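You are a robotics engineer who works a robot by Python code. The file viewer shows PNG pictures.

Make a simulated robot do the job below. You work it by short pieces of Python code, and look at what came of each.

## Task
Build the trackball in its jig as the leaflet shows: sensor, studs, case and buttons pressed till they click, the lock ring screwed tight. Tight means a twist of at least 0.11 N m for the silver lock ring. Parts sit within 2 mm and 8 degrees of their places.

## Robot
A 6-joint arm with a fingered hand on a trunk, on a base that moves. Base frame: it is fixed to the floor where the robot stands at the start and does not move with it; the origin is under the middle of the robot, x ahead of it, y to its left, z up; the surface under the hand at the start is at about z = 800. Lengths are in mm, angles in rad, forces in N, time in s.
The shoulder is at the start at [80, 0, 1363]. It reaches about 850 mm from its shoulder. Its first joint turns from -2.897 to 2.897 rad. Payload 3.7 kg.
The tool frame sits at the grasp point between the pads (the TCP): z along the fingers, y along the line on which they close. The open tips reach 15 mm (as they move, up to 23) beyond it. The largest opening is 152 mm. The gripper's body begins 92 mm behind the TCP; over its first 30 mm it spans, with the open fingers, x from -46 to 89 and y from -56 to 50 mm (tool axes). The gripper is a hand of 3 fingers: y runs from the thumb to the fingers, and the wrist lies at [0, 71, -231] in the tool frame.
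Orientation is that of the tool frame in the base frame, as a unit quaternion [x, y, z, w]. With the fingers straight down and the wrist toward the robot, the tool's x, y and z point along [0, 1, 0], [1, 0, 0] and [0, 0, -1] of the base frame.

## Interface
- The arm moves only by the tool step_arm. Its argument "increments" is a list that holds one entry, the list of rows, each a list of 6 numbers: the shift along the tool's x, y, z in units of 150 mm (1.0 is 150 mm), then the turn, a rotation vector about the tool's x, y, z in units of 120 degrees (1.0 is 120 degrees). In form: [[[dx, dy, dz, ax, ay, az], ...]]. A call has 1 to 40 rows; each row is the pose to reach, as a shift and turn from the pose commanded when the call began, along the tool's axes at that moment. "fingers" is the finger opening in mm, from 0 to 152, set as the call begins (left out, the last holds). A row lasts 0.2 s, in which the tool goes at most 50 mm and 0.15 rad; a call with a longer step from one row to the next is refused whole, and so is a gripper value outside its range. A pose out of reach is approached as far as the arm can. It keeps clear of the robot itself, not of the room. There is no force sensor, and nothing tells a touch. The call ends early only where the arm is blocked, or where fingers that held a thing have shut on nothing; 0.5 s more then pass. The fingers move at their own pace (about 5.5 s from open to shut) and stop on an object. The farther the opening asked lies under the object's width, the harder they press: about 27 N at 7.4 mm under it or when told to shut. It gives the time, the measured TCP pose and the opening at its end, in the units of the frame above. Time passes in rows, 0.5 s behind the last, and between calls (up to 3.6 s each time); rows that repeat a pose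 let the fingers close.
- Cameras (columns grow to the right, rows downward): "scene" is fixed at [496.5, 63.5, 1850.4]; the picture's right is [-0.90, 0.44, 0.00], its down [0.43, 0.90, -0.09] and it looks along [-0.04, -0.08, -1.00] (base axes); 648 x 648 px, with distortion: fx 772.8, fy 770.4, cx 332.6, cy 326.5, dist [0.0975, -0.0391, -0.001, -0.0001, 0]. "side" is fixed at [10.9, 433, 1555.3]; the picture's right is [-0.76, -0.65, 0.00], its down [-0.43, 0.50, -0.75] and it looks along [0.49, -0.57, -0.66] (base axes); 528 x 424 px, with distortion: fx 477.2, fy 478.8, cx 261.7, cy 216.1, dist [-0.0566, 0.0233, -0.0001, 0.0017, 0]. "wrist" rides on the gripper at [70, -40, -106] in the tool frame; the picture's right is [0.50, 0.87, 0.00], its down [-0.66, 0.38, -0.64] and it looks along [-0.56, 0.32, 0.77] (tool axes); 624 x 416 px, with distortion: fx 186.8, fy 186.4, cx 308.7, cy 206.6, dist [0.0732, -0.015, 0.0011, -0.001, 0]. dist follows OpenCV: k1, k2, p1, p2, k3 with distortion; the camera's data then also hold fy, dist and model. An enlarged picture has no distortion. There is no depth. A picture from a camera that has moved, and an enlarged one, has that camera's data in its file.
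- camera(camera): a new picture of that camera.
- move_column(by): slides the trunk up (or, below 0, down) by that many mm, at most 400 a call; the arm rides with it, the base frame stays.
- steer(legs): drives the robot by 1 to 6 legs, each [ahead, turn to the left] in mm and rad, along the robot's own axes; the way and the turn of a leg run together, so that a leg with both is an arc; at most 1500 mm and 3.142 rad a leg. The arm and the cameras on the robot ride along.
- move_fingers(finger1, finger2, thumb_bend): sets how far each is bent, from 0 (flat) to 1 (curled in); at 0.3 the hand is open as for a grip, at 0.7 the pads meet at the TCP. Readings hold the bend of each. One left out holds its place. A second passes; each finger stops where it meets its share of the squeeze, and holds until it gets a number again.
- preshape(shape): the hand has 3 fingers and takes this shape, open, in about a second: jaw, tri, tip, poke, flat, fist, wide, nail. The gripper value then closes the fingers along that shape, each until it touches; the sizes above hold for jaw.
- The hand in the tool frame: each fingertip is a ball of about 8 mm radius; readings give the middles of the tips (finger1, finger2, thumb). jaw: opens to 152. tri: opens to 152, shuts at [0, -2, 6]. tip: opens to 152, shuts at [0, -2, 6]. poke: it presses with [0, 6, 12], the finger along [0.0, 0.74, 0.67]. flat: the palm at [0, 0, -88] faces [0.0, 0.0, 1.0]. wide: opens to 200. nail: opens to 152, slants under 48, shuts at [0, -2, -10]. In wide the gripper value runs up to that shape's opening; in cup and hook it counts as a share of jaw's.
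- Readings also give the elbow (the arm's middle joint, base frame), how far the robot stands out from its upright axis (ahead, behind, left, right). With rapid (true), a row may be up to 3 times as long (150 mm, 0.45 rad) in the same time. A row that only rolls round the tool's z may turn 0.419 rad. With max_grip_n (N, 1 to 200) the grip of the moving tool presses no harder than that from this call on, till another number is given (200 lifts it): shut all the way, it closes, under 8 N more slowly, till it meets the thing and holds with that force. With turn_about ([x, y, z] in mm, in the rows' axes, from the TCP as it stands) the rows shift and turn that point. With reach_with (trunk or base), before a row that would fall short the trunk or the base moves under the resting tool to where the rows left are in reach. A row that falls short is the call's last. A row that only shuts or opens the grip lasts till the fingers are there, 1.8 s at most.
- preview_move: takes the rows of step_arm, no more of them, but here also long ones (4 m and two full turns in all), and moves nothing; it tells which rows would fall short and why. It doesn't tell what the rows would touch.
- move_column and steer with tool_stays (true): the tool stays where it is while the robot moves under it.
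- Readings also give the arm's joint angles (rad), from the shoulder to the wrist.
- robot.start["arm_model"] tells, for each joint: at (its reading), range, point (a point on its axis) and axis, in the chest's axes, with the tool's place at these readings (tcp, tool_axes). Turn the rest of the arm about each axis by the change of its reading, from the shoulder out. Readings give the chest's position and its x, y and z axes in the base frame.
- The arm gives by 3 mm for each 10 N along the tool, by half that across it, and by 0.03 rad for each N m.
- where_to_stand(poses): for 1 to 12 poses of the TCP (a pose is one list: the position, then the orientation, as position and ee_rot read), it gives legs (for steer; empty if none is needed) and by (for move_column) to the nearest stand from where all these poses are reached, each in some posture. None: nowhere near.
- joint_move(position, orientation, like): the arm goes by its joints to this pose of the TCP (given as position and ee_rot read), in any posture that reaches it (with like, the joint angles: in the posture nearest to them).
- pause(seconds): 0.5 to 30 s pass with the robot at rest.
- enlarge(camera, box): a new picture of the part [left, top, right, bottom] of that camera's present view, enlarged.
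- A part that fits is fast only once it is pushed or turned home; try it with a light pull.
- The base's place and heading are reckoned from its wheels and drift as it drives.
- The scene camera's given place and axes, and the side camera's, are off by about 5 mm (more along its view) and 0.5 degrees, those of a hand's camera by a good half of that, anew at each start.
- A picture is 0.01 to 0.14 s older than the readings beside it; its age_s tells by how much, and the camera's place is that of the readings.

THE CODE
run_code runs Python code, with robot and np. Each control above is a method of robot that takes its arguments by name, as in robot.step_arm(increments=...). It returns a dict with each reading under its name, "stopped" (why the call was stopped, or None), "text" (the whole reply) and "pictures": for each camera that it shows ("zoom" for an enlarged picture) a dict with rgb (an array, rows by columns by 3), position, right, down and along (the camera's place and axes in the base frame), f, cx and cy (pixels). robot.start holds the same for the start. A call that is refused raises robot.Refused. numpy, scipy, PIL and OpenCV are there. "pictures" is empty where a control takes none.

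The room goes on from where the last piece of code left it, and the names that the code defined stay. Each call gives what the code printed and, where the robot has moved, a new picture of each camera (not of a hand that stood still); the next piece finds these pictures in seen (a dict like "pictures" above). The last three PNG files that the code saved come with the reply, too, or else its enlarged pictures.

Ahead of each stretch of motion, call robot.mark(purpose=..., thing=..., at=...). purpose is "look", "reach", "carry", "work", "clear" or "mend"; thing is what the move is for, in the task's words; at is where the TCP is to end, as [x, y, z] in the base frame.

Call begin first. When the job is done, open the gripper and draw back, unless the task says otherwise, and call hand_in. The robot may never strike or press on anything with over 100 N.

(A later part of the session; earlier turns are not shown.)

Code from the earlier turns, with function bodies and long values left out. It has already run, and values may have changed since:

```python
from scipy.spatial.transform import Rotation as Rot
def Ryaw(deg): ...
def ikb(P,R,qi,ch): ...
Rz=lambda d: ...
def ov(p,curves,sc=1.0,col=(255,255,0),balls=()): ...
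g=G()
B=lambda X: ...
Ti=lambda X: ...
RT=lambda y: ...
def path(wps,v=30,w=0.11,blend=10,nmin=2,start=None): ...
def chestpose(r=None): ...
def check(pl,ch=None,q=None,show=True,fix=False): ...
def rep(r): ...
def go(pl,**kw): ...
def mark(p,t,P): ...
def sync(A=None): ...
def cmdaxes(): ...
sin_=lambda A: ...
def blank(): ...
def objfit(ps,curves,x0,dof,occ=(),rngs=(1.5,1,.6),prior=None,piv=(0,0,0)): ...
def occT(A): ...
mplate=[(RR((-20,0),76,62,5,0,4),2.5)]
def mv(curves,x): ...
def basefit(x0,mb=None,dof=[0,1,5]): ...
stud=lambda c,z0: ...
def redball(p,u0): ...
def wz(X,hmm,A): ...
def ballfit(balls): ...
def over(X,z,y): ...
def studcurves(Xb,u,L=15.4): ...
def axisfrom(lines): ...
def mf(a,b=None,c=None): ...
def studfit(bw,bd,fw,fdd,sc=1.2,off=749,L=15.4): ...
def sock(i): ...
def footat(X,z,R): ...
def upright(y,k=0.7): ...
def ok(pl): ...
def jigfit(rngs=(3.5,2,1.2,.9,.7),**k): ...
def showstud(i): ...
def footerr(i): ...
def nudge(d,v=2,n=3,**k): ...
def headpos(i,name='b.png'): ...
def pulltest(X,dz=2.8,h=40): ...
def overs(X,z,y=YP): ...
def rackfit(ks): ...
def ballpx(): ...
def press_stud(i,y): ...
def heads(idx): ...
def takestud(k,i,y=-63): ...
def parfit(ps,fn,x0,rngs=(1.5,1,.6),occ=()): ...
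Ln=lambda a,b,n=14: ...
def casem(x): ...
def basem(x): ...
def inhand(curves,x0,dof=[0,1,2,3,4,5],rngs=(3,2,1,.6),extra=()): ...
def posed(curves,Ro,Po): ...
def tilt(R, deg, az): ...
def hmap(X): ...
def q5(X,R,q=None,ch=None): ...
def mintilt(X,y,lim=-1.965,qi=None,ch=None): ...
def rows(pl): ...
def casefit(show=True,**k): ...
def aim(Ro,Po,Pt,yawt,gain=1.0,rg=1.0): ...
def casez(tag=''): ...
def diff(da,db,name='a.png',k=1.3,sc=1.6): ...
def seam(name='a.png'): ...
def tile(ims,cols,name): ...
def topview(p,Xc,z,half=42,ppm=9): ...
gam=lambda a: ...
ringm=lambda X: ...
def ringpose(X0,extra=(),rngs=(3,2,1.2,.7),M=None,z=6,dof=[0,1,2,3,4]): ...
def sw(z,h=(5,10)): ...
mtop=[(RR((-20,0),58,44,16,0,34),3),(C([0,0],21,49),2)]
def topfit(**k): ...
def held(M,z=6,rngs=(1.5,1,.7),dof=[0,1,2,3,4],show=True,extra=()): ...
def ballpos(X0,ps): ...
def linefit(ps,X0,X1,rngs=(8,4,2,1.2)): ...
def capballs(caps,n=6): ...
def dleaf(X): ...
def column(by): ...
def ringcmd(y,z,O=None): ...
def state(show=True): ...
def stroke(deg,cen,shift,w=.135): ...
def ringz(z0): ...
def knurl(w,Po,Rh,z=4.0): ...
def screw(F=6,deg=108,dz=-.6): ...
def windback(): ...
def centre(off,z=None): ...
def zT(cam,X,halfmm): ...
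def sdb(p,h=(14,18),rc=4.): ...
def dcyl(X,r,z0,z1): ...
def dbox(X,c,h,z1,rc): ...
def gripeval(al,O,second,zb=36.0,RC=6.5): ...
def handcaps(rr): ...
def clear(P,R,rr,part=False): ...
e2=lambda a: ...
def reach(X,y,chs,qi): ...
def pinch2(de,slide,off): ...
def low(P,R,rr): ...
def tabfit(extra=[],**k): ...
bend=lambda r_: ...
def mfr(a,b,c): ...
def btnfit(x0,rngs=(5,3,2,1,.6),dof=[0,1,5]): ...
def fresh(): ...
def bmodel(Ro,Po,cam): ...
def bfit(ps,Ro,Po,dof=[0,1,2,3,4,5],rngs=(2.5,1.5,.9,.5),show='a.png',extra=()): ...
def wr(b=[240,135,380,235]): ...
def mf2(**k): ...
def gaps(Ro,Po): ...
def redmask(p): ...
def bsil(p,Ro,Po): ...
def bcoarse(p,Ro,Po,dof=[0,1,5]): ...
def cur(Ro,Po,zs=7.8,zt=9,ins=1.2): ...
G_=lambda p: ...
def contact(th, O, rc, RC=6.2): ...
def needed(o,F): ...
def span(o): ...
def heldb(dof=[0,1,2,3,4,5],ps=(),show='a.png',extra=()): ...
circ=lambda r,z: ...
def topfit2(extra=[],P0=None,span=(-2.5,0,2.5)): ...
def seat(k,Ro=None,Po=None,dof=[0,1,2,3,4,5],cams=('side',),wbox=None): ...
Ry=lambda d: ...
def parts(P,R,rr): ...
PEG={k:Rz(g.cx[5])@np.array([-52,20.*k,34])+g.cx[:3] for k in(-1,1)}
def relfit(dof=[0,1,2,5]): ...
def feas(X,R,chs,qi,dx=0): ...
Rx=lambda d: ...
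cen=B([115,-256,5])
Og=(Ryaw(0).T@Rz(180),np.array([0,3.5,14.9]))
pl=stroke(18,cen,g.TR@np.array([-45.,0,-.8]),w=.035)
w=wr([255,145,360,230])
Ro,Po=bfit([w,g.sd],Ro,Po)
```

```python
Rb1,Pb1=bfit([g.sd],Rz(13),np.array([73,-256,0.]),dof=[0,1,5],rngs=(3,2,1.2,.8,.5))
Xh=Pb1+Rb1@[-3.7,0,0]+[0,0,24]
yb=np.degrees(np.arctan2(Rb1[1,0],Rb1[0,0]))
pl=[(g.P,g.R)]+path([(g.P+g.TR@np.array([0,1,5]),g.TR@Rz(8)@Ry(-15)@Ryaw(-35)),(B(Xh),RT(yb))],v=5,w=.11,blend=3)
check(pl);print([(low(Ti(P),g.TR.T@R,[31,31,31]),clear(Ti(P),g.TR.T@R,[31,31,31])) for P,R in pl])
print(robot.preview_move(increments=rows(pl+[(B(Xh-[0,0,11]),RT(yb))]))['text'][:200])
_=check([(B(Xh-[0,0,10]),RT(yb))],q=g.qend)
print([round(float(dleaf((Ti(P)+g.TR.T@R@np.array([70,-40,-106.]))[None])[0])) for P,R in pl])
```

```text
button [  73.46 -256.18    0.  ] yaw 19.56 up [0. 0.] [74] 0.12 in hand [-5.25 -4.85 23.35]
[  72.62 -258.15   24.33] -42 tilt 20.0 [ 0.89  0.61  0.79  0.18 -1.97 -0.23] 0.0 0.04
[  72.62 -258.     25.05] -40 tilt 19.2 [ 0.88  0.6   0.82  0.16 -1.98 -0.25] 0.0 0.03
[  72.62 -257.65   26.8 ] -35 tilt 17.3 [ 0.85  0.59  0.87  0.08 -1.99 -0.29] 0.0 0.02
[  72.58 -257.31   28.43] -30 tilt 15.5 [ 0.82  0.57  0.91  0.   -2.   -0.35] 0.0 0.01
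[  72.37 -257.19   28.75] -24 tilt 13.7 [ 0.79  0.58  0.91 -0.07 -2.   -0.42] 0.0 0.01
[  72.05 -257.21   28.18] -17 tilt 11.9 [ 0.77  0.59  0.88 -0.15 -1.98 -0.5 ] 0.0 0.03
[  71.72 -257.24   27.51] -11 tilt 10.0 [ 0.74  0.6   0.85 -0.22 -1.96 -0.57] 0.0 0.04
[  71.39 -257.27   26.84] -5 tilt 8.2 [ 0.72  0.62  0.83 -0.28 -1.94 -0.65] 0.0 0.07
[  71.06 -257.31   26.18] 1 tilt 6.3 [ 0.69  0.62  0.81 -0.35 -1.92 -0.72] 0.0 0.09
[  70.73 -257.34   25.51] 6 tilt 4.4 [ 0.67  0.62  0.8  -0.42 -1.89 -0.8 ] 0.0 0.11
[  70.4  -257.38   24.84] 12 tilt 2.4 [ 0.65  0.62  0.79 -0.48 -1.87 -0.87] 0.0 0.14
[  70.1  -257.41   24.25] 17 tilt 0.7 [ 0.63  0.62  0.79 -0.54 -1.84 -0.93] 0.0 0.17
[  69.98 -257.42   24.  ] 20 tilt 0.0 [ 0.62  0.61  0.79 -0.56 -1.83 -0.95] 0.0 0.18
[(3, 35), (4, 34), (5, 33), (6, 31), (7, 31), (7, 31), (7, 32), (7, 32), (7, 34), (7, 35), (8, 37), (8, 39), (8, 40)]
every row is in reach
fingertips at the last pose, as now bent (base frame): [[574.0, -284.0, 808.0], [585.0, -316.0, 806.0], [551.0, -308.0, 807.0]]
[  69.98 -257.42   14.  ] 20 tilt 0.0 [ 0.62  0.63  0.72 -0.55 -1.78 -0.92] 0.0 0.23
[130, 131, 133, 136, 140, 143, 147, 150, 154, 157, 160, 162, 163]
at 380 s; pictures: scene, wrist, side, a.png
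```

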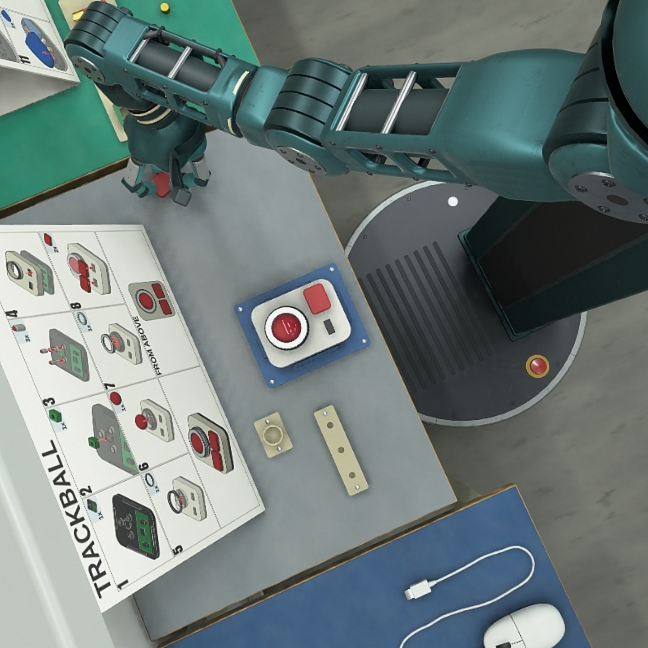

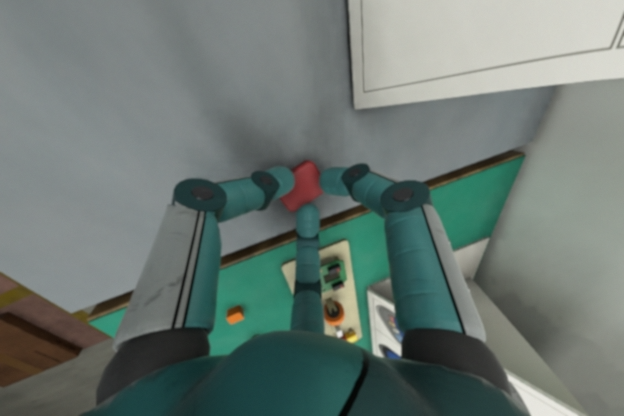

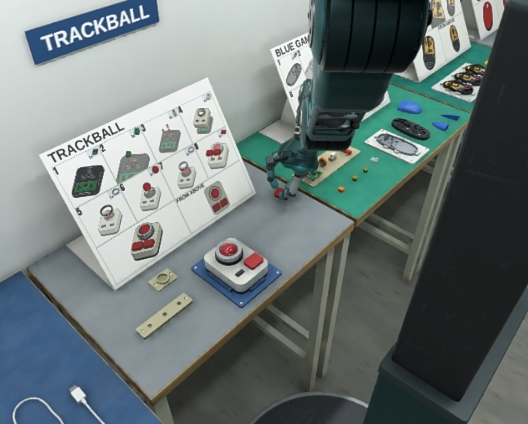

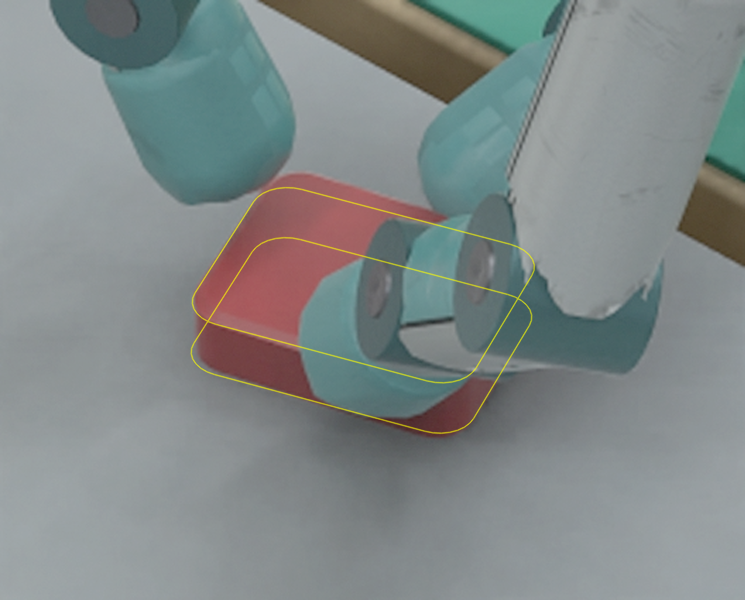

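```python
pl=[(g.P,g.R)]+path([(g.P+g.TR@np.array([0,1,4.5]),g.TR@Rz(8)@Ry(-15)@Ryaw(-35)),(B(Xh),RT(16.5))],v=5,w=.11,blend=3)
mark('mend','second red button',B(Xh-[0,0,9]))
go(ok(pl),fingers=45)
g.A=(g.TR.T@g.R,Ti(g.P))
g.sd=zT('side',[72,-255,8],36)
Rb1,Pb1=bcoarse(g.sd,Rz(16),np.array([73,-256,0.]))
Rb1,Pb1=bfit([g.sd],Rb1,Pb1,dof=[0,1,5],show='c.png')
Pk=Pb1+Rb1@[-3.8,0,14.7]
Ro,Po=relfit()
```

```text
t 384.0 stopped None | T pos [  70.33 -259.82   24.64] yaw 16.48 | meas-cmd [ 0.26 -2.41  0.64] [ 0.   -0.   -0.02] 
   w 43.4 [0.58, 0.58, 0.58] [[26.1, 14.5, 6.1], [-27.4, 15.8, 7.8], [0.0, -30.9, 6.1]] q [0.625, 0.639, 0.0, 0.749, -0.541, -1.834, -0.902] chest [168.8, -1.5, 1389.8]
button [  71.17 -255.95    0.  ] yaw 15.72 up [0. 0.] [146] 0.03 in hand [ 1.07  1.56 24.  ]
button [  71.14 -256.21    0.43] yaw 15.31 up [0. 0.] [138] 0.04 in hand [ 0.83  1.46 23.57]
tips in button [[12.5, 25.5, 17.5], [14.9, -27.9, 15.8], [-32.3, -1.5, 17.5]] gap [11.5 14.  14.3]
hand [  70.01 -257.16   23.57] wanted [  67.51 -256.98   14.7 ]
at 384 s; pictures: scene, wrist, side, c.png, a.png, b.png
```

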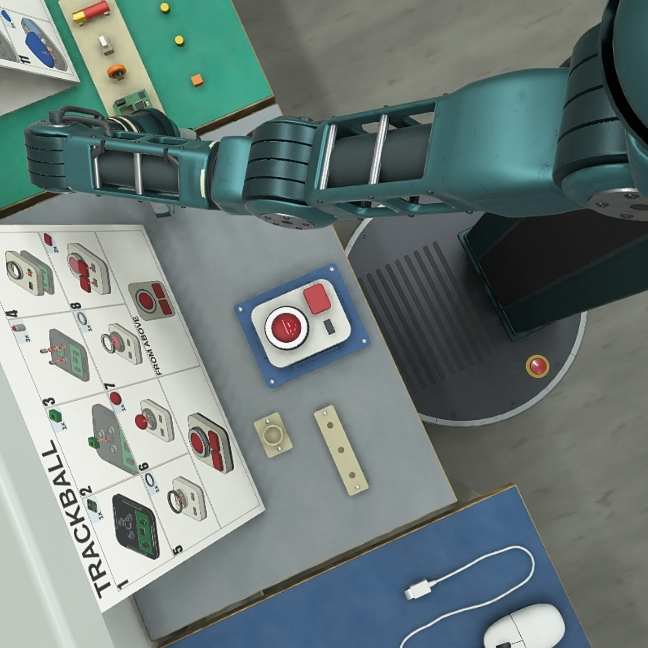

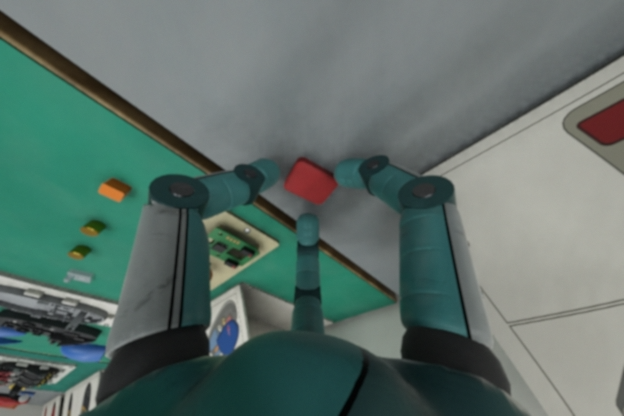

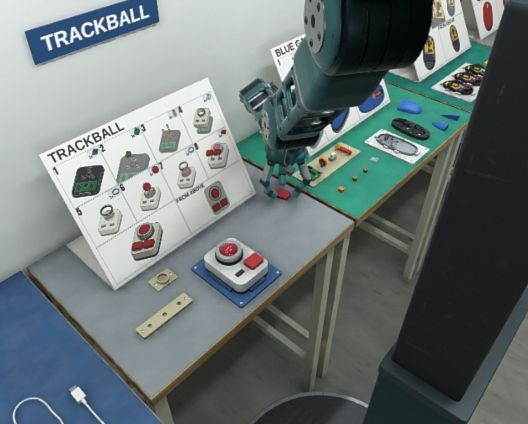

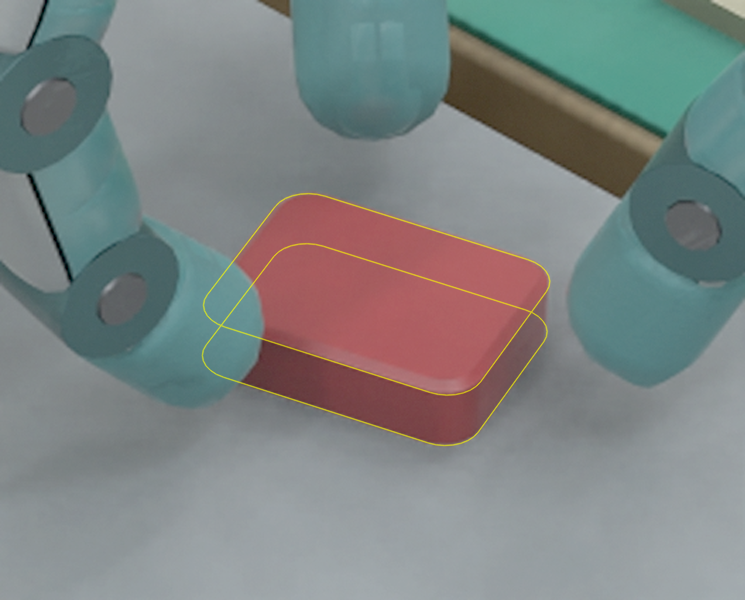

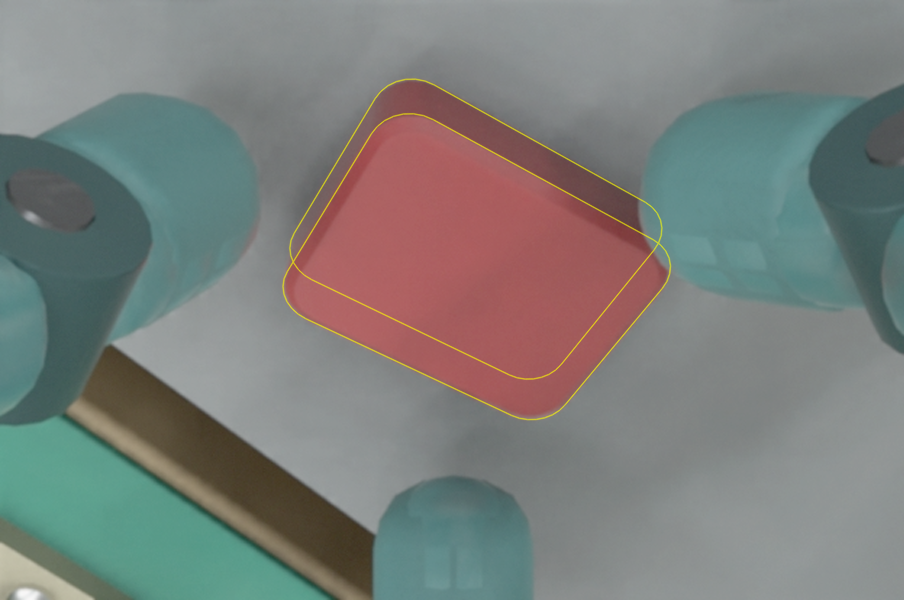

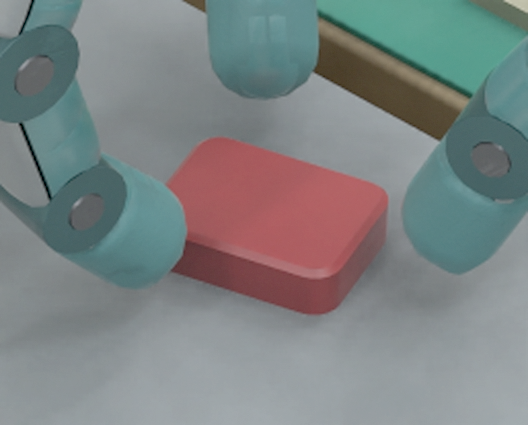

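```python
g.A=(g.A[0],g.A[1]+Pb1-Po);sync()
Pk=Pb1-Ryaw(15.3)@np.array([-.7,3.8,14.3])
pl=path([(B(Pk+[0,0,5]),RT(15.3)),(B(Pk),RT(15.3))],v=3,nmin=4,blend=1)
go(ok(pl))
Ro,Po=relfit()
```

```text
t 385.2 stopped None | T pos [  67.08 -257.28   15.71] yaw 15.34 | meas-cmd [-0.28 -0.99  1.41] [-0.07 -0.09  0.04] 
   w 43.7 [0.58, 0.58, 0.58] [[26.1, 14.5, 6.1], [-26.4, 14.8, 5.8], [0.0, -30.9, 6.1]] q [0.627, 0.642, 0.0, 0.705, -0.527, -1.81, -0.864] chest [168.5, -1.4, 1389.9]
button [  70.82 -256.79   -1.16] yaw 15.33 up [0. 0.] [122] 0.05 in hand [-1.42  3.24 15.46]
tips in button [[11.3, 27.5, 9.4], [11.6, -25.0, 9.7], [-34.1, 1.4, 9.4]] gap [13.5 11.  16.1]
hand [  67.68 -255.44   15.46] wanted [  67.32 -256.28   14.3 ]
at 385 s; pictures: scene, wrist, side, a.png, b.png
```

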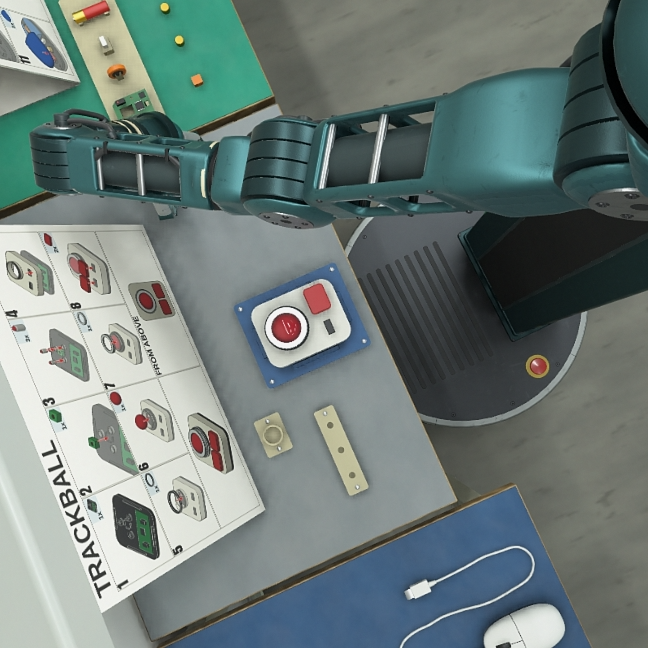

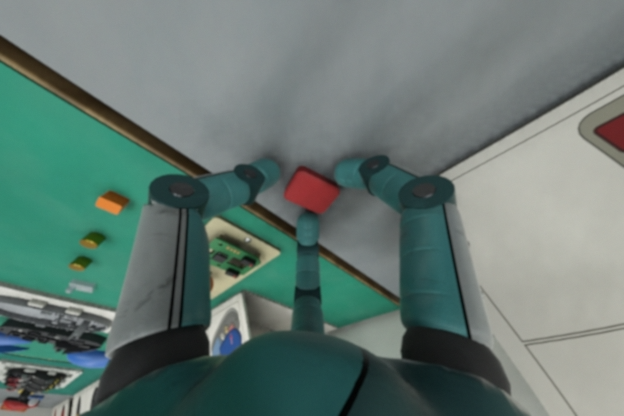

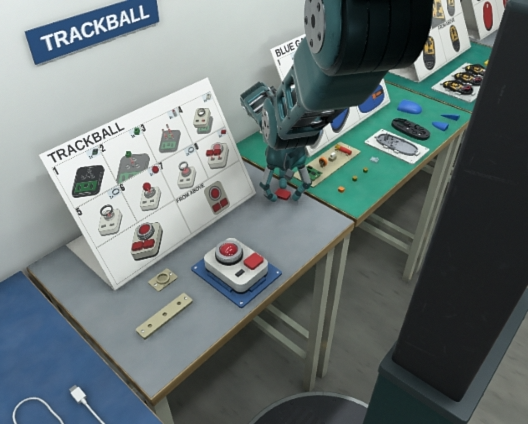

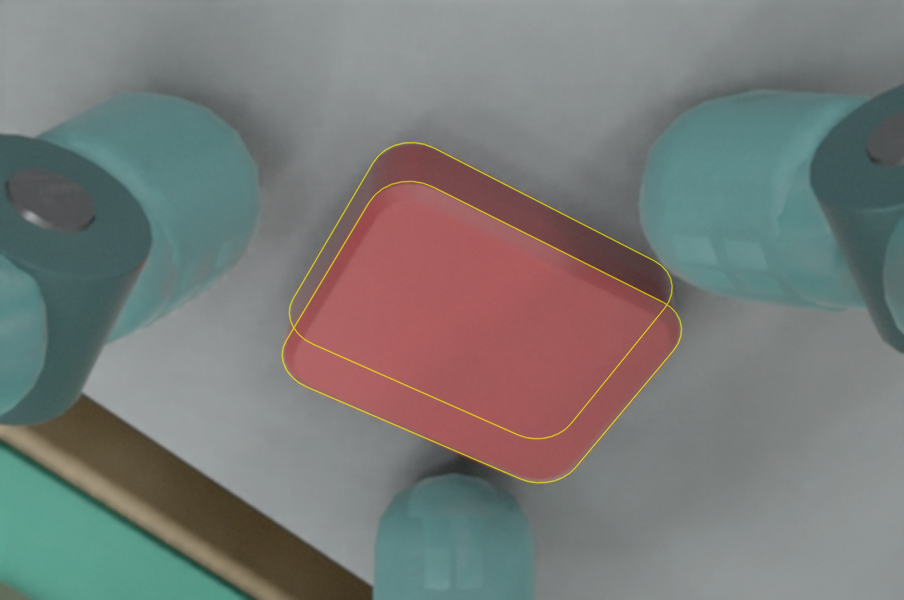

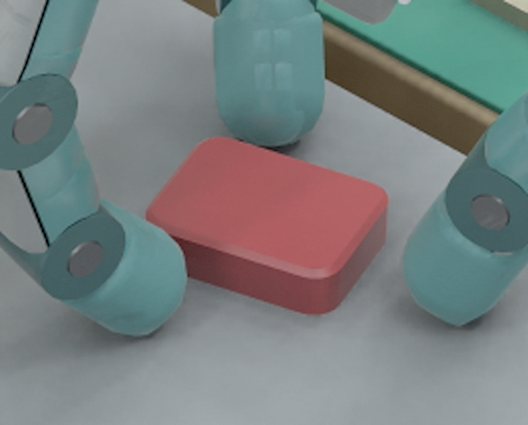

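```python
Pn=g.P+g.R@np.array([-.5,-.6,0])
go([(Pn,g.R)]*10,fingers=24,max_grip_n=5)
Ro,Po=relfit(dof=[0,1,2,3,4,5]);g.O0=g.O
```

```text
t 388.0 stopped None | T pos [  67.04 -259.09   15.11] yaw 15.34 | meas-cmd [ 0.09 -2.17  0.81] [-0.3  -0.2   0.04] 
   w 31.2 [0.63, 0.62, 0.62] [[19.9, 10.6, 5.3], [-20.0, 11.1, 6.4], [-0.3, -20.1, 3.9]] q [0.628, 0.651, 0.0, 0.688, -0.527, -1.799, -0.86] chest [168.6, -1.6, 1389.8]
button [  69.68 -256.74   -0.46] yaw 15.4 up [ 0.35 -0.6 ] [72] 0.03 in hand [-0.57  2.75 14.76]
tips in button [[7.9, 20.6, 9.2], [8.3, -19.4, 8.6], [-22.9, 0.4, 10.8]] gap [6.6 5.4 4.9]
hand [  68.37 -256.13   14.76] wanted [  67.32 -256.28   14.3 ]
at 388 s; pictures: scene, wrist, side, a.png, b.png
```

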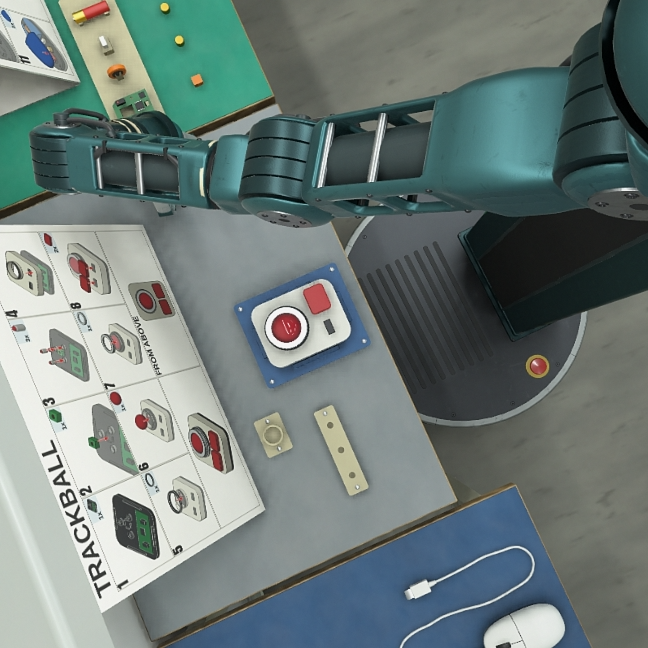

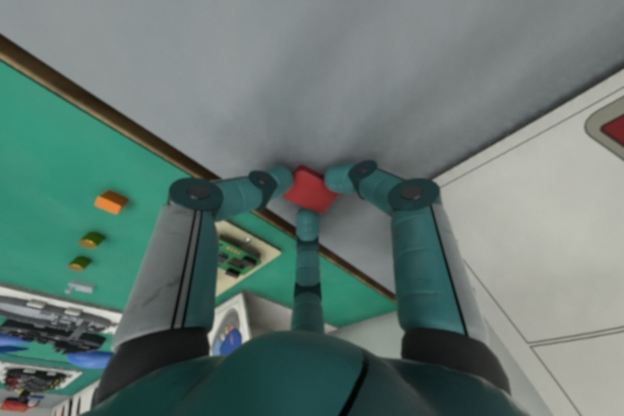

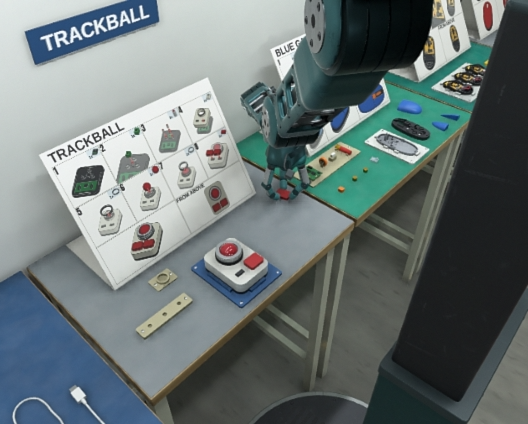

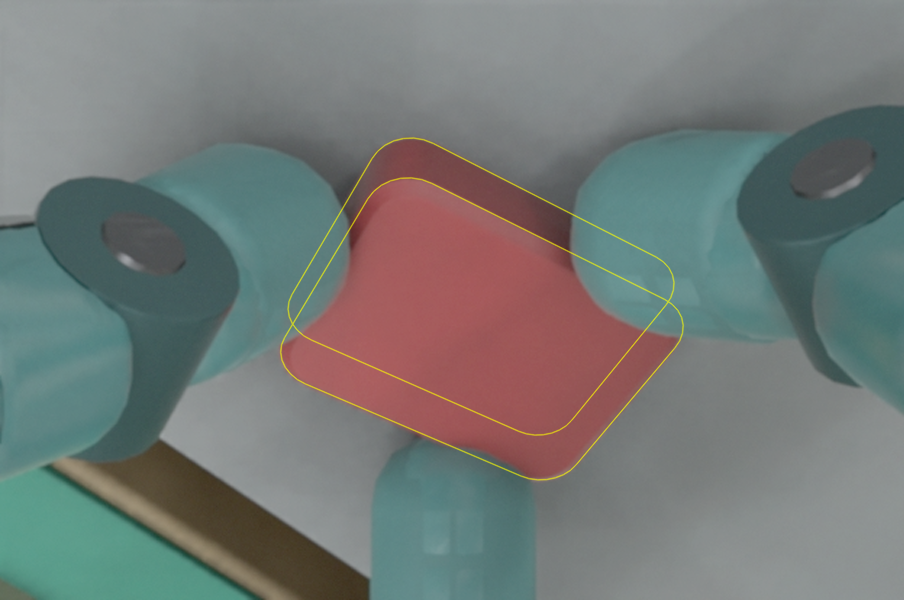

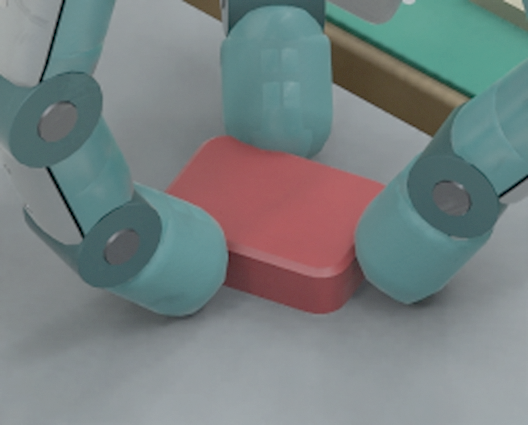

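```python
mark('carry','second red button',g.TR@np.array([-51.7,19.5,53.6])+g.ToJ2)
X0=Ti(g.P)
pl=path([(B(X0+[-2,0,4.5]),RT(15.3)),(B(X0+[-28,22,6]),RT(40))],v=6,w=.055,blend=2)
try: go(ok(pl))
except RuntimeError: g.R=cmdaxes();g.P=np.array(g.last['position'])
g.A=(g.TR.T@g.R,Ti(g.P))
Ro,Po=heldb()
g.sd=zT('side',Po+[0,0,8],36);ov(G_(g.sd),cur(Ro,Po)[:2],1.4).save('b.png')
```

```text
t 390.7 stopped None | T pos [  39.68 -235.97   20.71] yaw 40.05 | meas-cmd [ 0.76 -1.08  0.41] [0.15 0.05 0.05] 
   w 30.8 [0.63, 0.62, 0.62] [[20.4, 10.6, 5.6], [-20.0, 11.1, 6.4], [-0.3, -20.1, 3.9]] q [0.59, 0.374, 0.0, 1.201, -0.672, -1.777, -1.328] chest [168.8, -1.7, 1389.8]
button [  40.96 -233.68    5.33] yaw 40.14 up [0.71 0.54] [73] 0.03 in hand [-0.39  2.39 14.97]
tips in button [[8.1, 20.8, 9.5], [8.5, -19.6, 8.7], [-22.7, 0.2, 10.7]] gap [6.8 5.6 4.7]
at 391 s; pictures: scene, wrist, side, a.png, b.png
```

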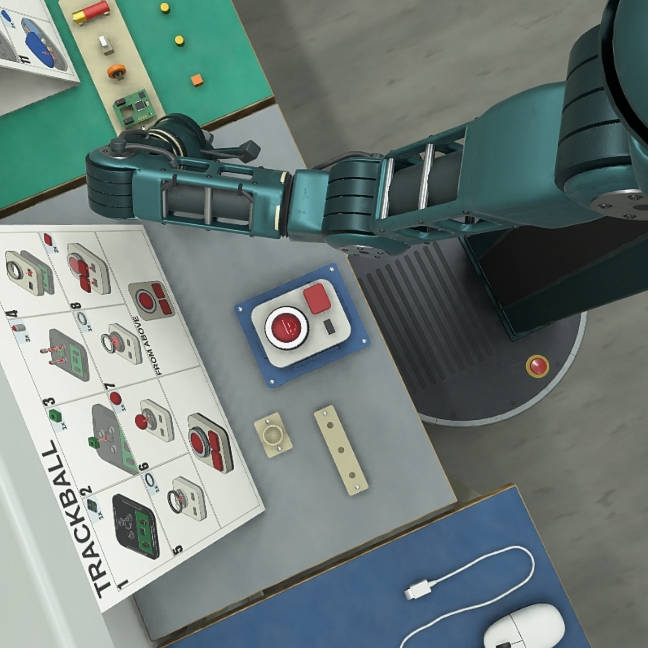

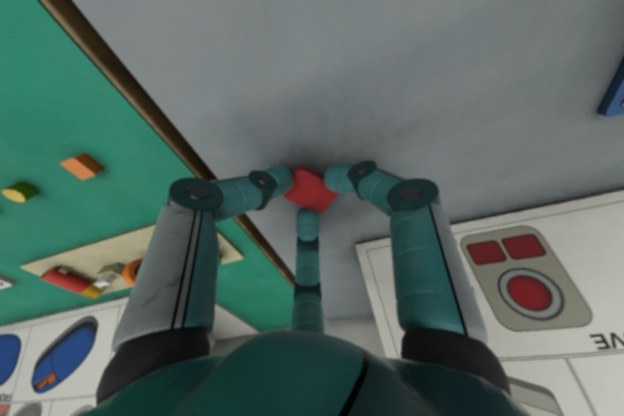

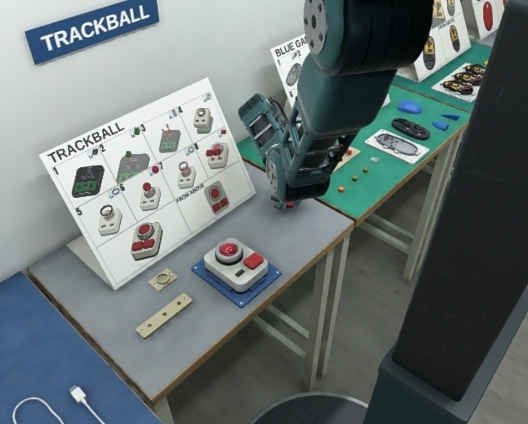

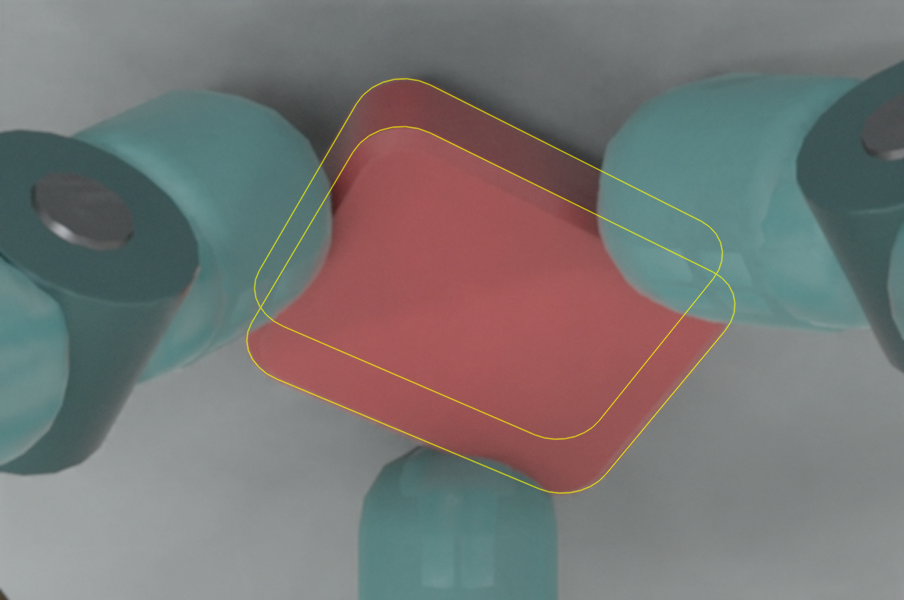

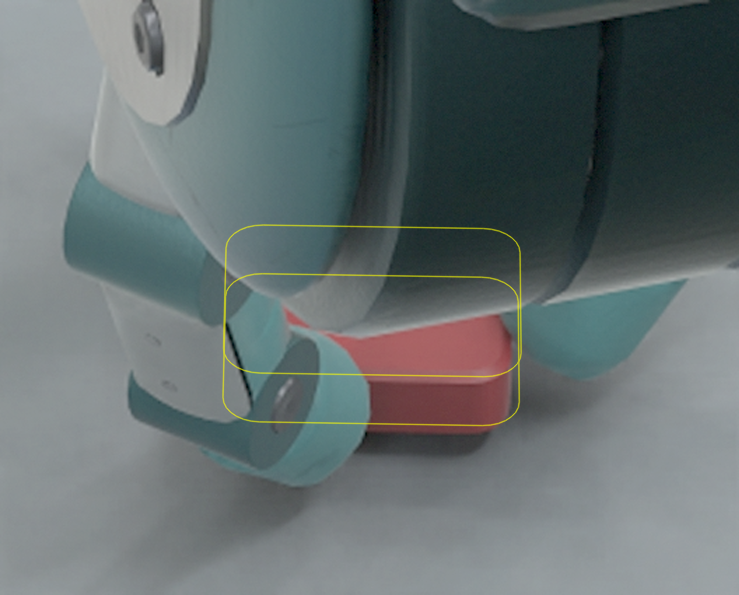

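```python
Oh=g.O
pl=path([(B([-52,-112,21.5]),RT(86))],v=15,w=.08)
check(pl[::3]);print([(low(Ti(P),g.TR.T@R,[23,23,21]),clear(Ti(P),g.TR.T@R,[23,23,21])) for P,R in pl])
go(ok(pl))
r=robot.move_column(by=60);g.last=r;g.P=g.P+[0,0,60];rep(r)
A=topfit2(span=(-3,0,3))
g.O=Oh;Ro,Po=heldb();Oh=g.O
tile([ov(p,[c[0] for c in mv(mtop[:1],g.cx)+mplate]) for p in g.tl],2,'b.png')
```

```text
[  35.69 -230.62   20.34] 42 tilt 0.0 [ 0.58  0.34  1.25 -0.68 -1.78 -1.35] 0.0 0.23
[  10.7  -196.81   20.67] 54 tilt 0.0 [ 0.53  0.17  1.5  -0.7  -1.73 -1.54] 0.0 0.28
[ -15.2  -161.78   21.01] 67 tilt 0.0 [ 0.46  0.01  1.7  -0.7  -1.66 -1.69] 0.0 0.35
[ -41.09 -126.75   21.36] 80 tilt 0.0 [ 0.39 -0.15  1.87 -0.68 -1.57 -1.81] 0.0 0.44
[(4, 52), (4, 54), (5, 58), (5, 65), (5, 72), (5, 80), (5, 88), (5, 96), (5, 104), (5, 113), (5, 121), (6, 124)]
t 393.6 stopped None | T pos [ -54.68 -113.35   20.41] yaw 86.14 | meas-cmd [-2.73 -1.25 -1.09] [-0.23  0.01  0.14] 
   w 31.1 [0.63, 0.62, 0.62] [[20.4, 10.6, 5.6], [-20.0, 11.1, 6.4], [-0.3, -20.1, 3.9]] q [0.363, -0.211, 0.0, 1.922, -0.674, -1.513, -1.859] chest [168.7, -1.7, 1389.8]
t 394.9 stopped None | T pos [ -53.34 -114.4    80.61] yaw 86.03 | meas-cmd [-1.43 -2.35 -0.89] [-0.11  0.01  0.03] 
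   w 31.6 [0.63, 0.62, 0.62] [[19.3, 11.4, 4.5], [-20.0, 11.1, 6.4], [-0.3, -20.1, 3.9]] q [0.363, -0.211, 0.0, 1.922, -0.674, -1.513, -1.859] chest [166.8, -1.4, 1450.9]
[117, 116, 115, 114, 114, 113, 113, 113, 113, 99, 98, 98, 84, 77, 76, 75, 62, 55]
hand [ -53.11 -113.79   81.97] yaw 86.05 zaxis(deg) [-0.02 -0.01] | -cmd [-1.11 -1.79  0.47] -read [0.23 0.61 1.36] [ 0.1   0.02 -0.18] n 117 med 0.13
button [ -52.53 -111.39   67.06] yaw 86.0 up [1.06 0.42] [73] 0.02 in hand [-0.41  2.44 14.91]
tips in button [[8.9, 19.9, 10.1], [8.6, -19.4, 8.9], [-22.6, 0.3, 10.8]] gap [5.9 5.4 4.6]
at 395 s; pictures: scene, wrist, side, a.png, b.png
```

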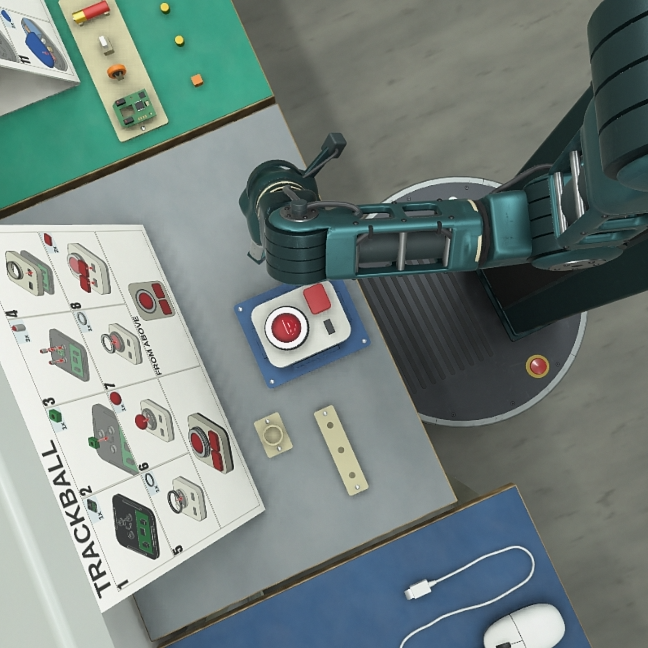

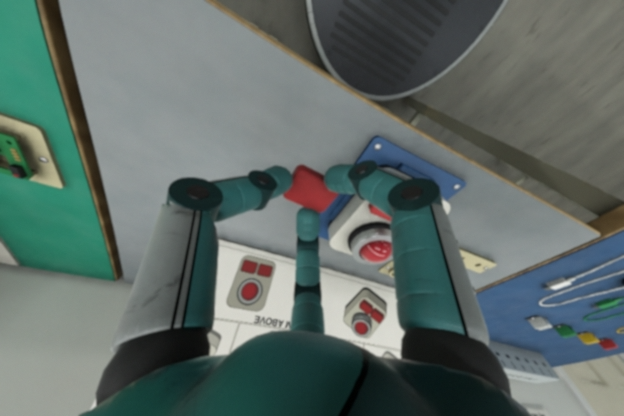

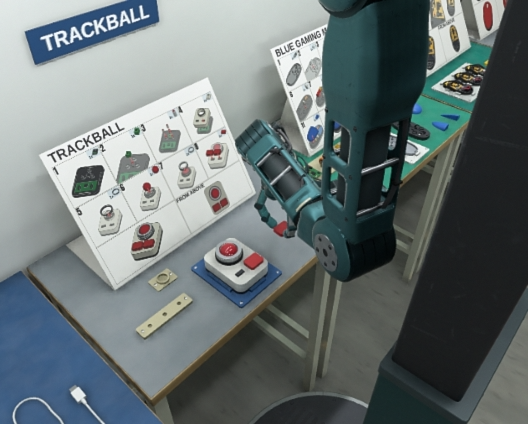

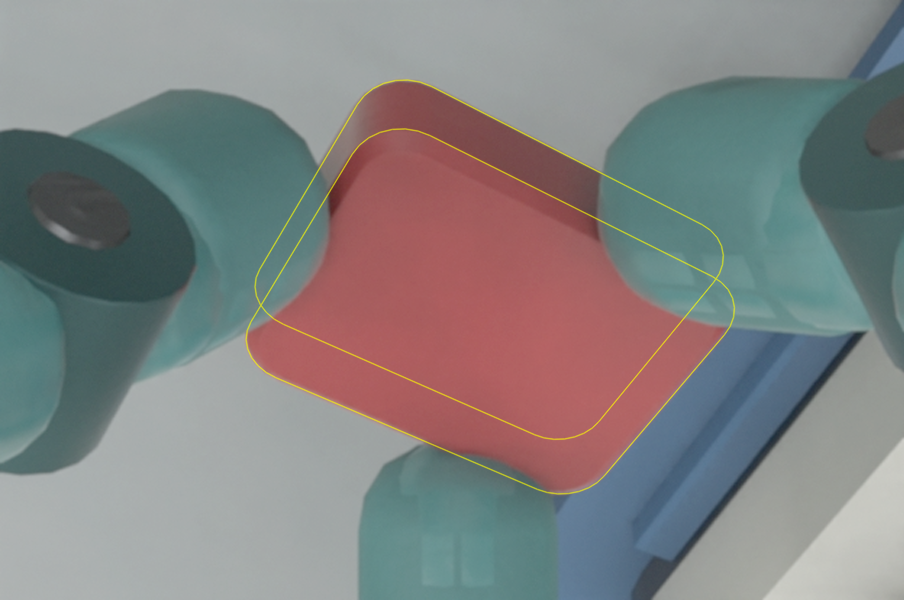

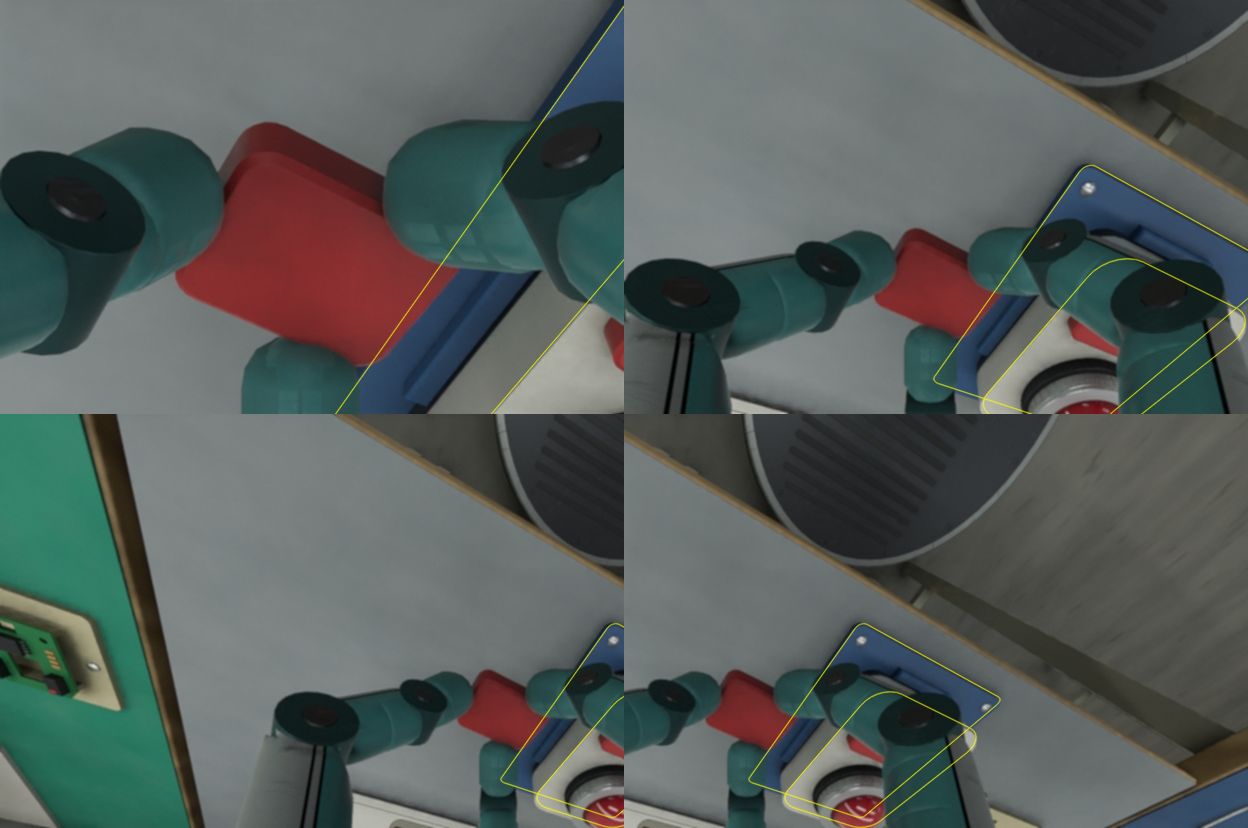

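```python
sync()
TH=13
Rbt=Rx(-TH)@Rz(89.87);Pbt=PEG[1]+[0,.5,.4+18*np.sin(np.radians(TH))]
Rh=Rbt@Oh[0].T;Ph=Pbt-Rh@Oh[1];print(Ph,parts(Ph,Rh,[22.5,22.5,21]))
Xh=Ph+[-2,0,9]
pl=path([(B([-58,-30,76]),g.TR@Rx(4)@Rh),(B(Xh+[-3,-2,8]),g.TR@Rh),(B(Xh),g.TR@Rh)],v=13,w=.05,blend=4)
check(pl[::2]);print([(int(Ti(P)[1]),min(parts(Ti(P),g.TR.T@R,[23,23,21]))) for P,R in pl])
go(ok(pl))
A=topfit2(span=(-3,0,3))
g.O=Oh;Ro,Po=heldb(show=None);Oh=g.O
tile([ov(p,[c[0] for c in mv(mtop[:1],g.cx)+mplate]+cur(*g.b1)[:2]) for p in g.tl],2,'a.png')
s_=zT('side',[-52,20,44],36)
Rs,Ps=bfit([s_],Ro,Po,dof=[0,1,5],show='b.png',rngs=(1.5,1.2,.8,.5),extra=[c for c,_ in mv(sw(37,(4.7,9.7)),g.cx)][1:])
g.O=Oh;print(Po-Pbt,Ps-Pbt)
```

```text
[-52.36  20.97  53.52] [14.9, 7.2, 6.6, 0.9, -1.2]
[ -53.37 -109.26   81.65] 86 tilt 0.5 [ 0.33 -0.21  1.92 -0.69 -1.53 -1.83] 0.0 0.48
[-54.73 -85.99  79.99] 87 tilt 2.8 [ 0.18 -0.24  1.93 -0.74 -1.58 -1.72] 0.0 0.43
[-56.16 -61.42  78.24] 88 tilt 5.4 [ 0.02 -0.26  1.92 -0.79 -1.65 -1.6 ] 0.0 0.36
[-57.59 -36.85  76.48] 90 tilt 7.9 [-0.14 -0.27  1.9  -0.83 -1.74 -1.48] 0.0 0.27
[-57.77 -12.32  74.02] 90 tilt 10.0 [-0.29 -0.24  1.86 -0.86 -1.84 -1.38] 0.0 0.17
[-57.42  12.15  71.22] 90 tilt 12.0 [-0.43 -0.2   1.8  -0.86 -1.93 -1.28] 0.0 0.07
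[-54.36  20.97  62.52] 90 tilt 12.6 [-0.46 -0.18  1.74 -0.86 -1.94 -1.24] 0.0 0.07
[(-109, 57.4), (-98, 47.8), (-85, 37.8), (-73, 29.0), (-61, 21.2), (-49, 17.0), (-36, 15.4), (-24, 10.8), (-12, 8.0), (0, 7.5), (12, 9.8), (19, 10.1), (20, 7.8)]
t 398.0 stopped None | T pos [-55.01  19.28  61.68] yaw 90.0 | meas-cmd [-0.71 -1.66 -0.84] [ 0.14 -0.24  0.13] 
   w 31.7 [0.63, 0.62, 0.62] [[19.3, 11.4, 4.5], [-20.0, 11.1, 6.4], [-0.3, -20.1, 3.9]] q [-0.452, -0.188, 0.0, 1.749, -0.853, -1.927, -1.237] chest [166.8, -1.5, 1450.9]
[193, 193, 193, 193, 193, 193, 193, 189, 189, 189, 135, 135, 129, 126, 108, 92, 82, 67]
hand [-53.49  22.15  58.61] yaw 90.22 zaxis(deg) [  1.28 -12.31] | -cmd [ 0.87  1.19 -3.91] -read [ 1.52  2.87 -3.07] [-0.04  0.03  0.01] n 193 med 0.06
button [-53.07  21.15  43.86] yaw 90.19 up [-0.49 13.57] [72] 0.03 in hand [-0.1   2.19 14.63]
tips in button [[9.0, 19.5, 10.1], [8.7, -19.8, 8.7], [-22.5, -0.1, 10.2]] gap [5.5 5.8 4.5]
button [-52.81  20.67  43.86] yaw 89.91 up [-0.43 13.58] [44] 0.03 in hand [-0.35  1.72 14.74]
[-1.39  1.03  5.41] [-1.14  0.55  5.41]
at 398 s; pictures: scene, wrist, side, a.png, b.png
```

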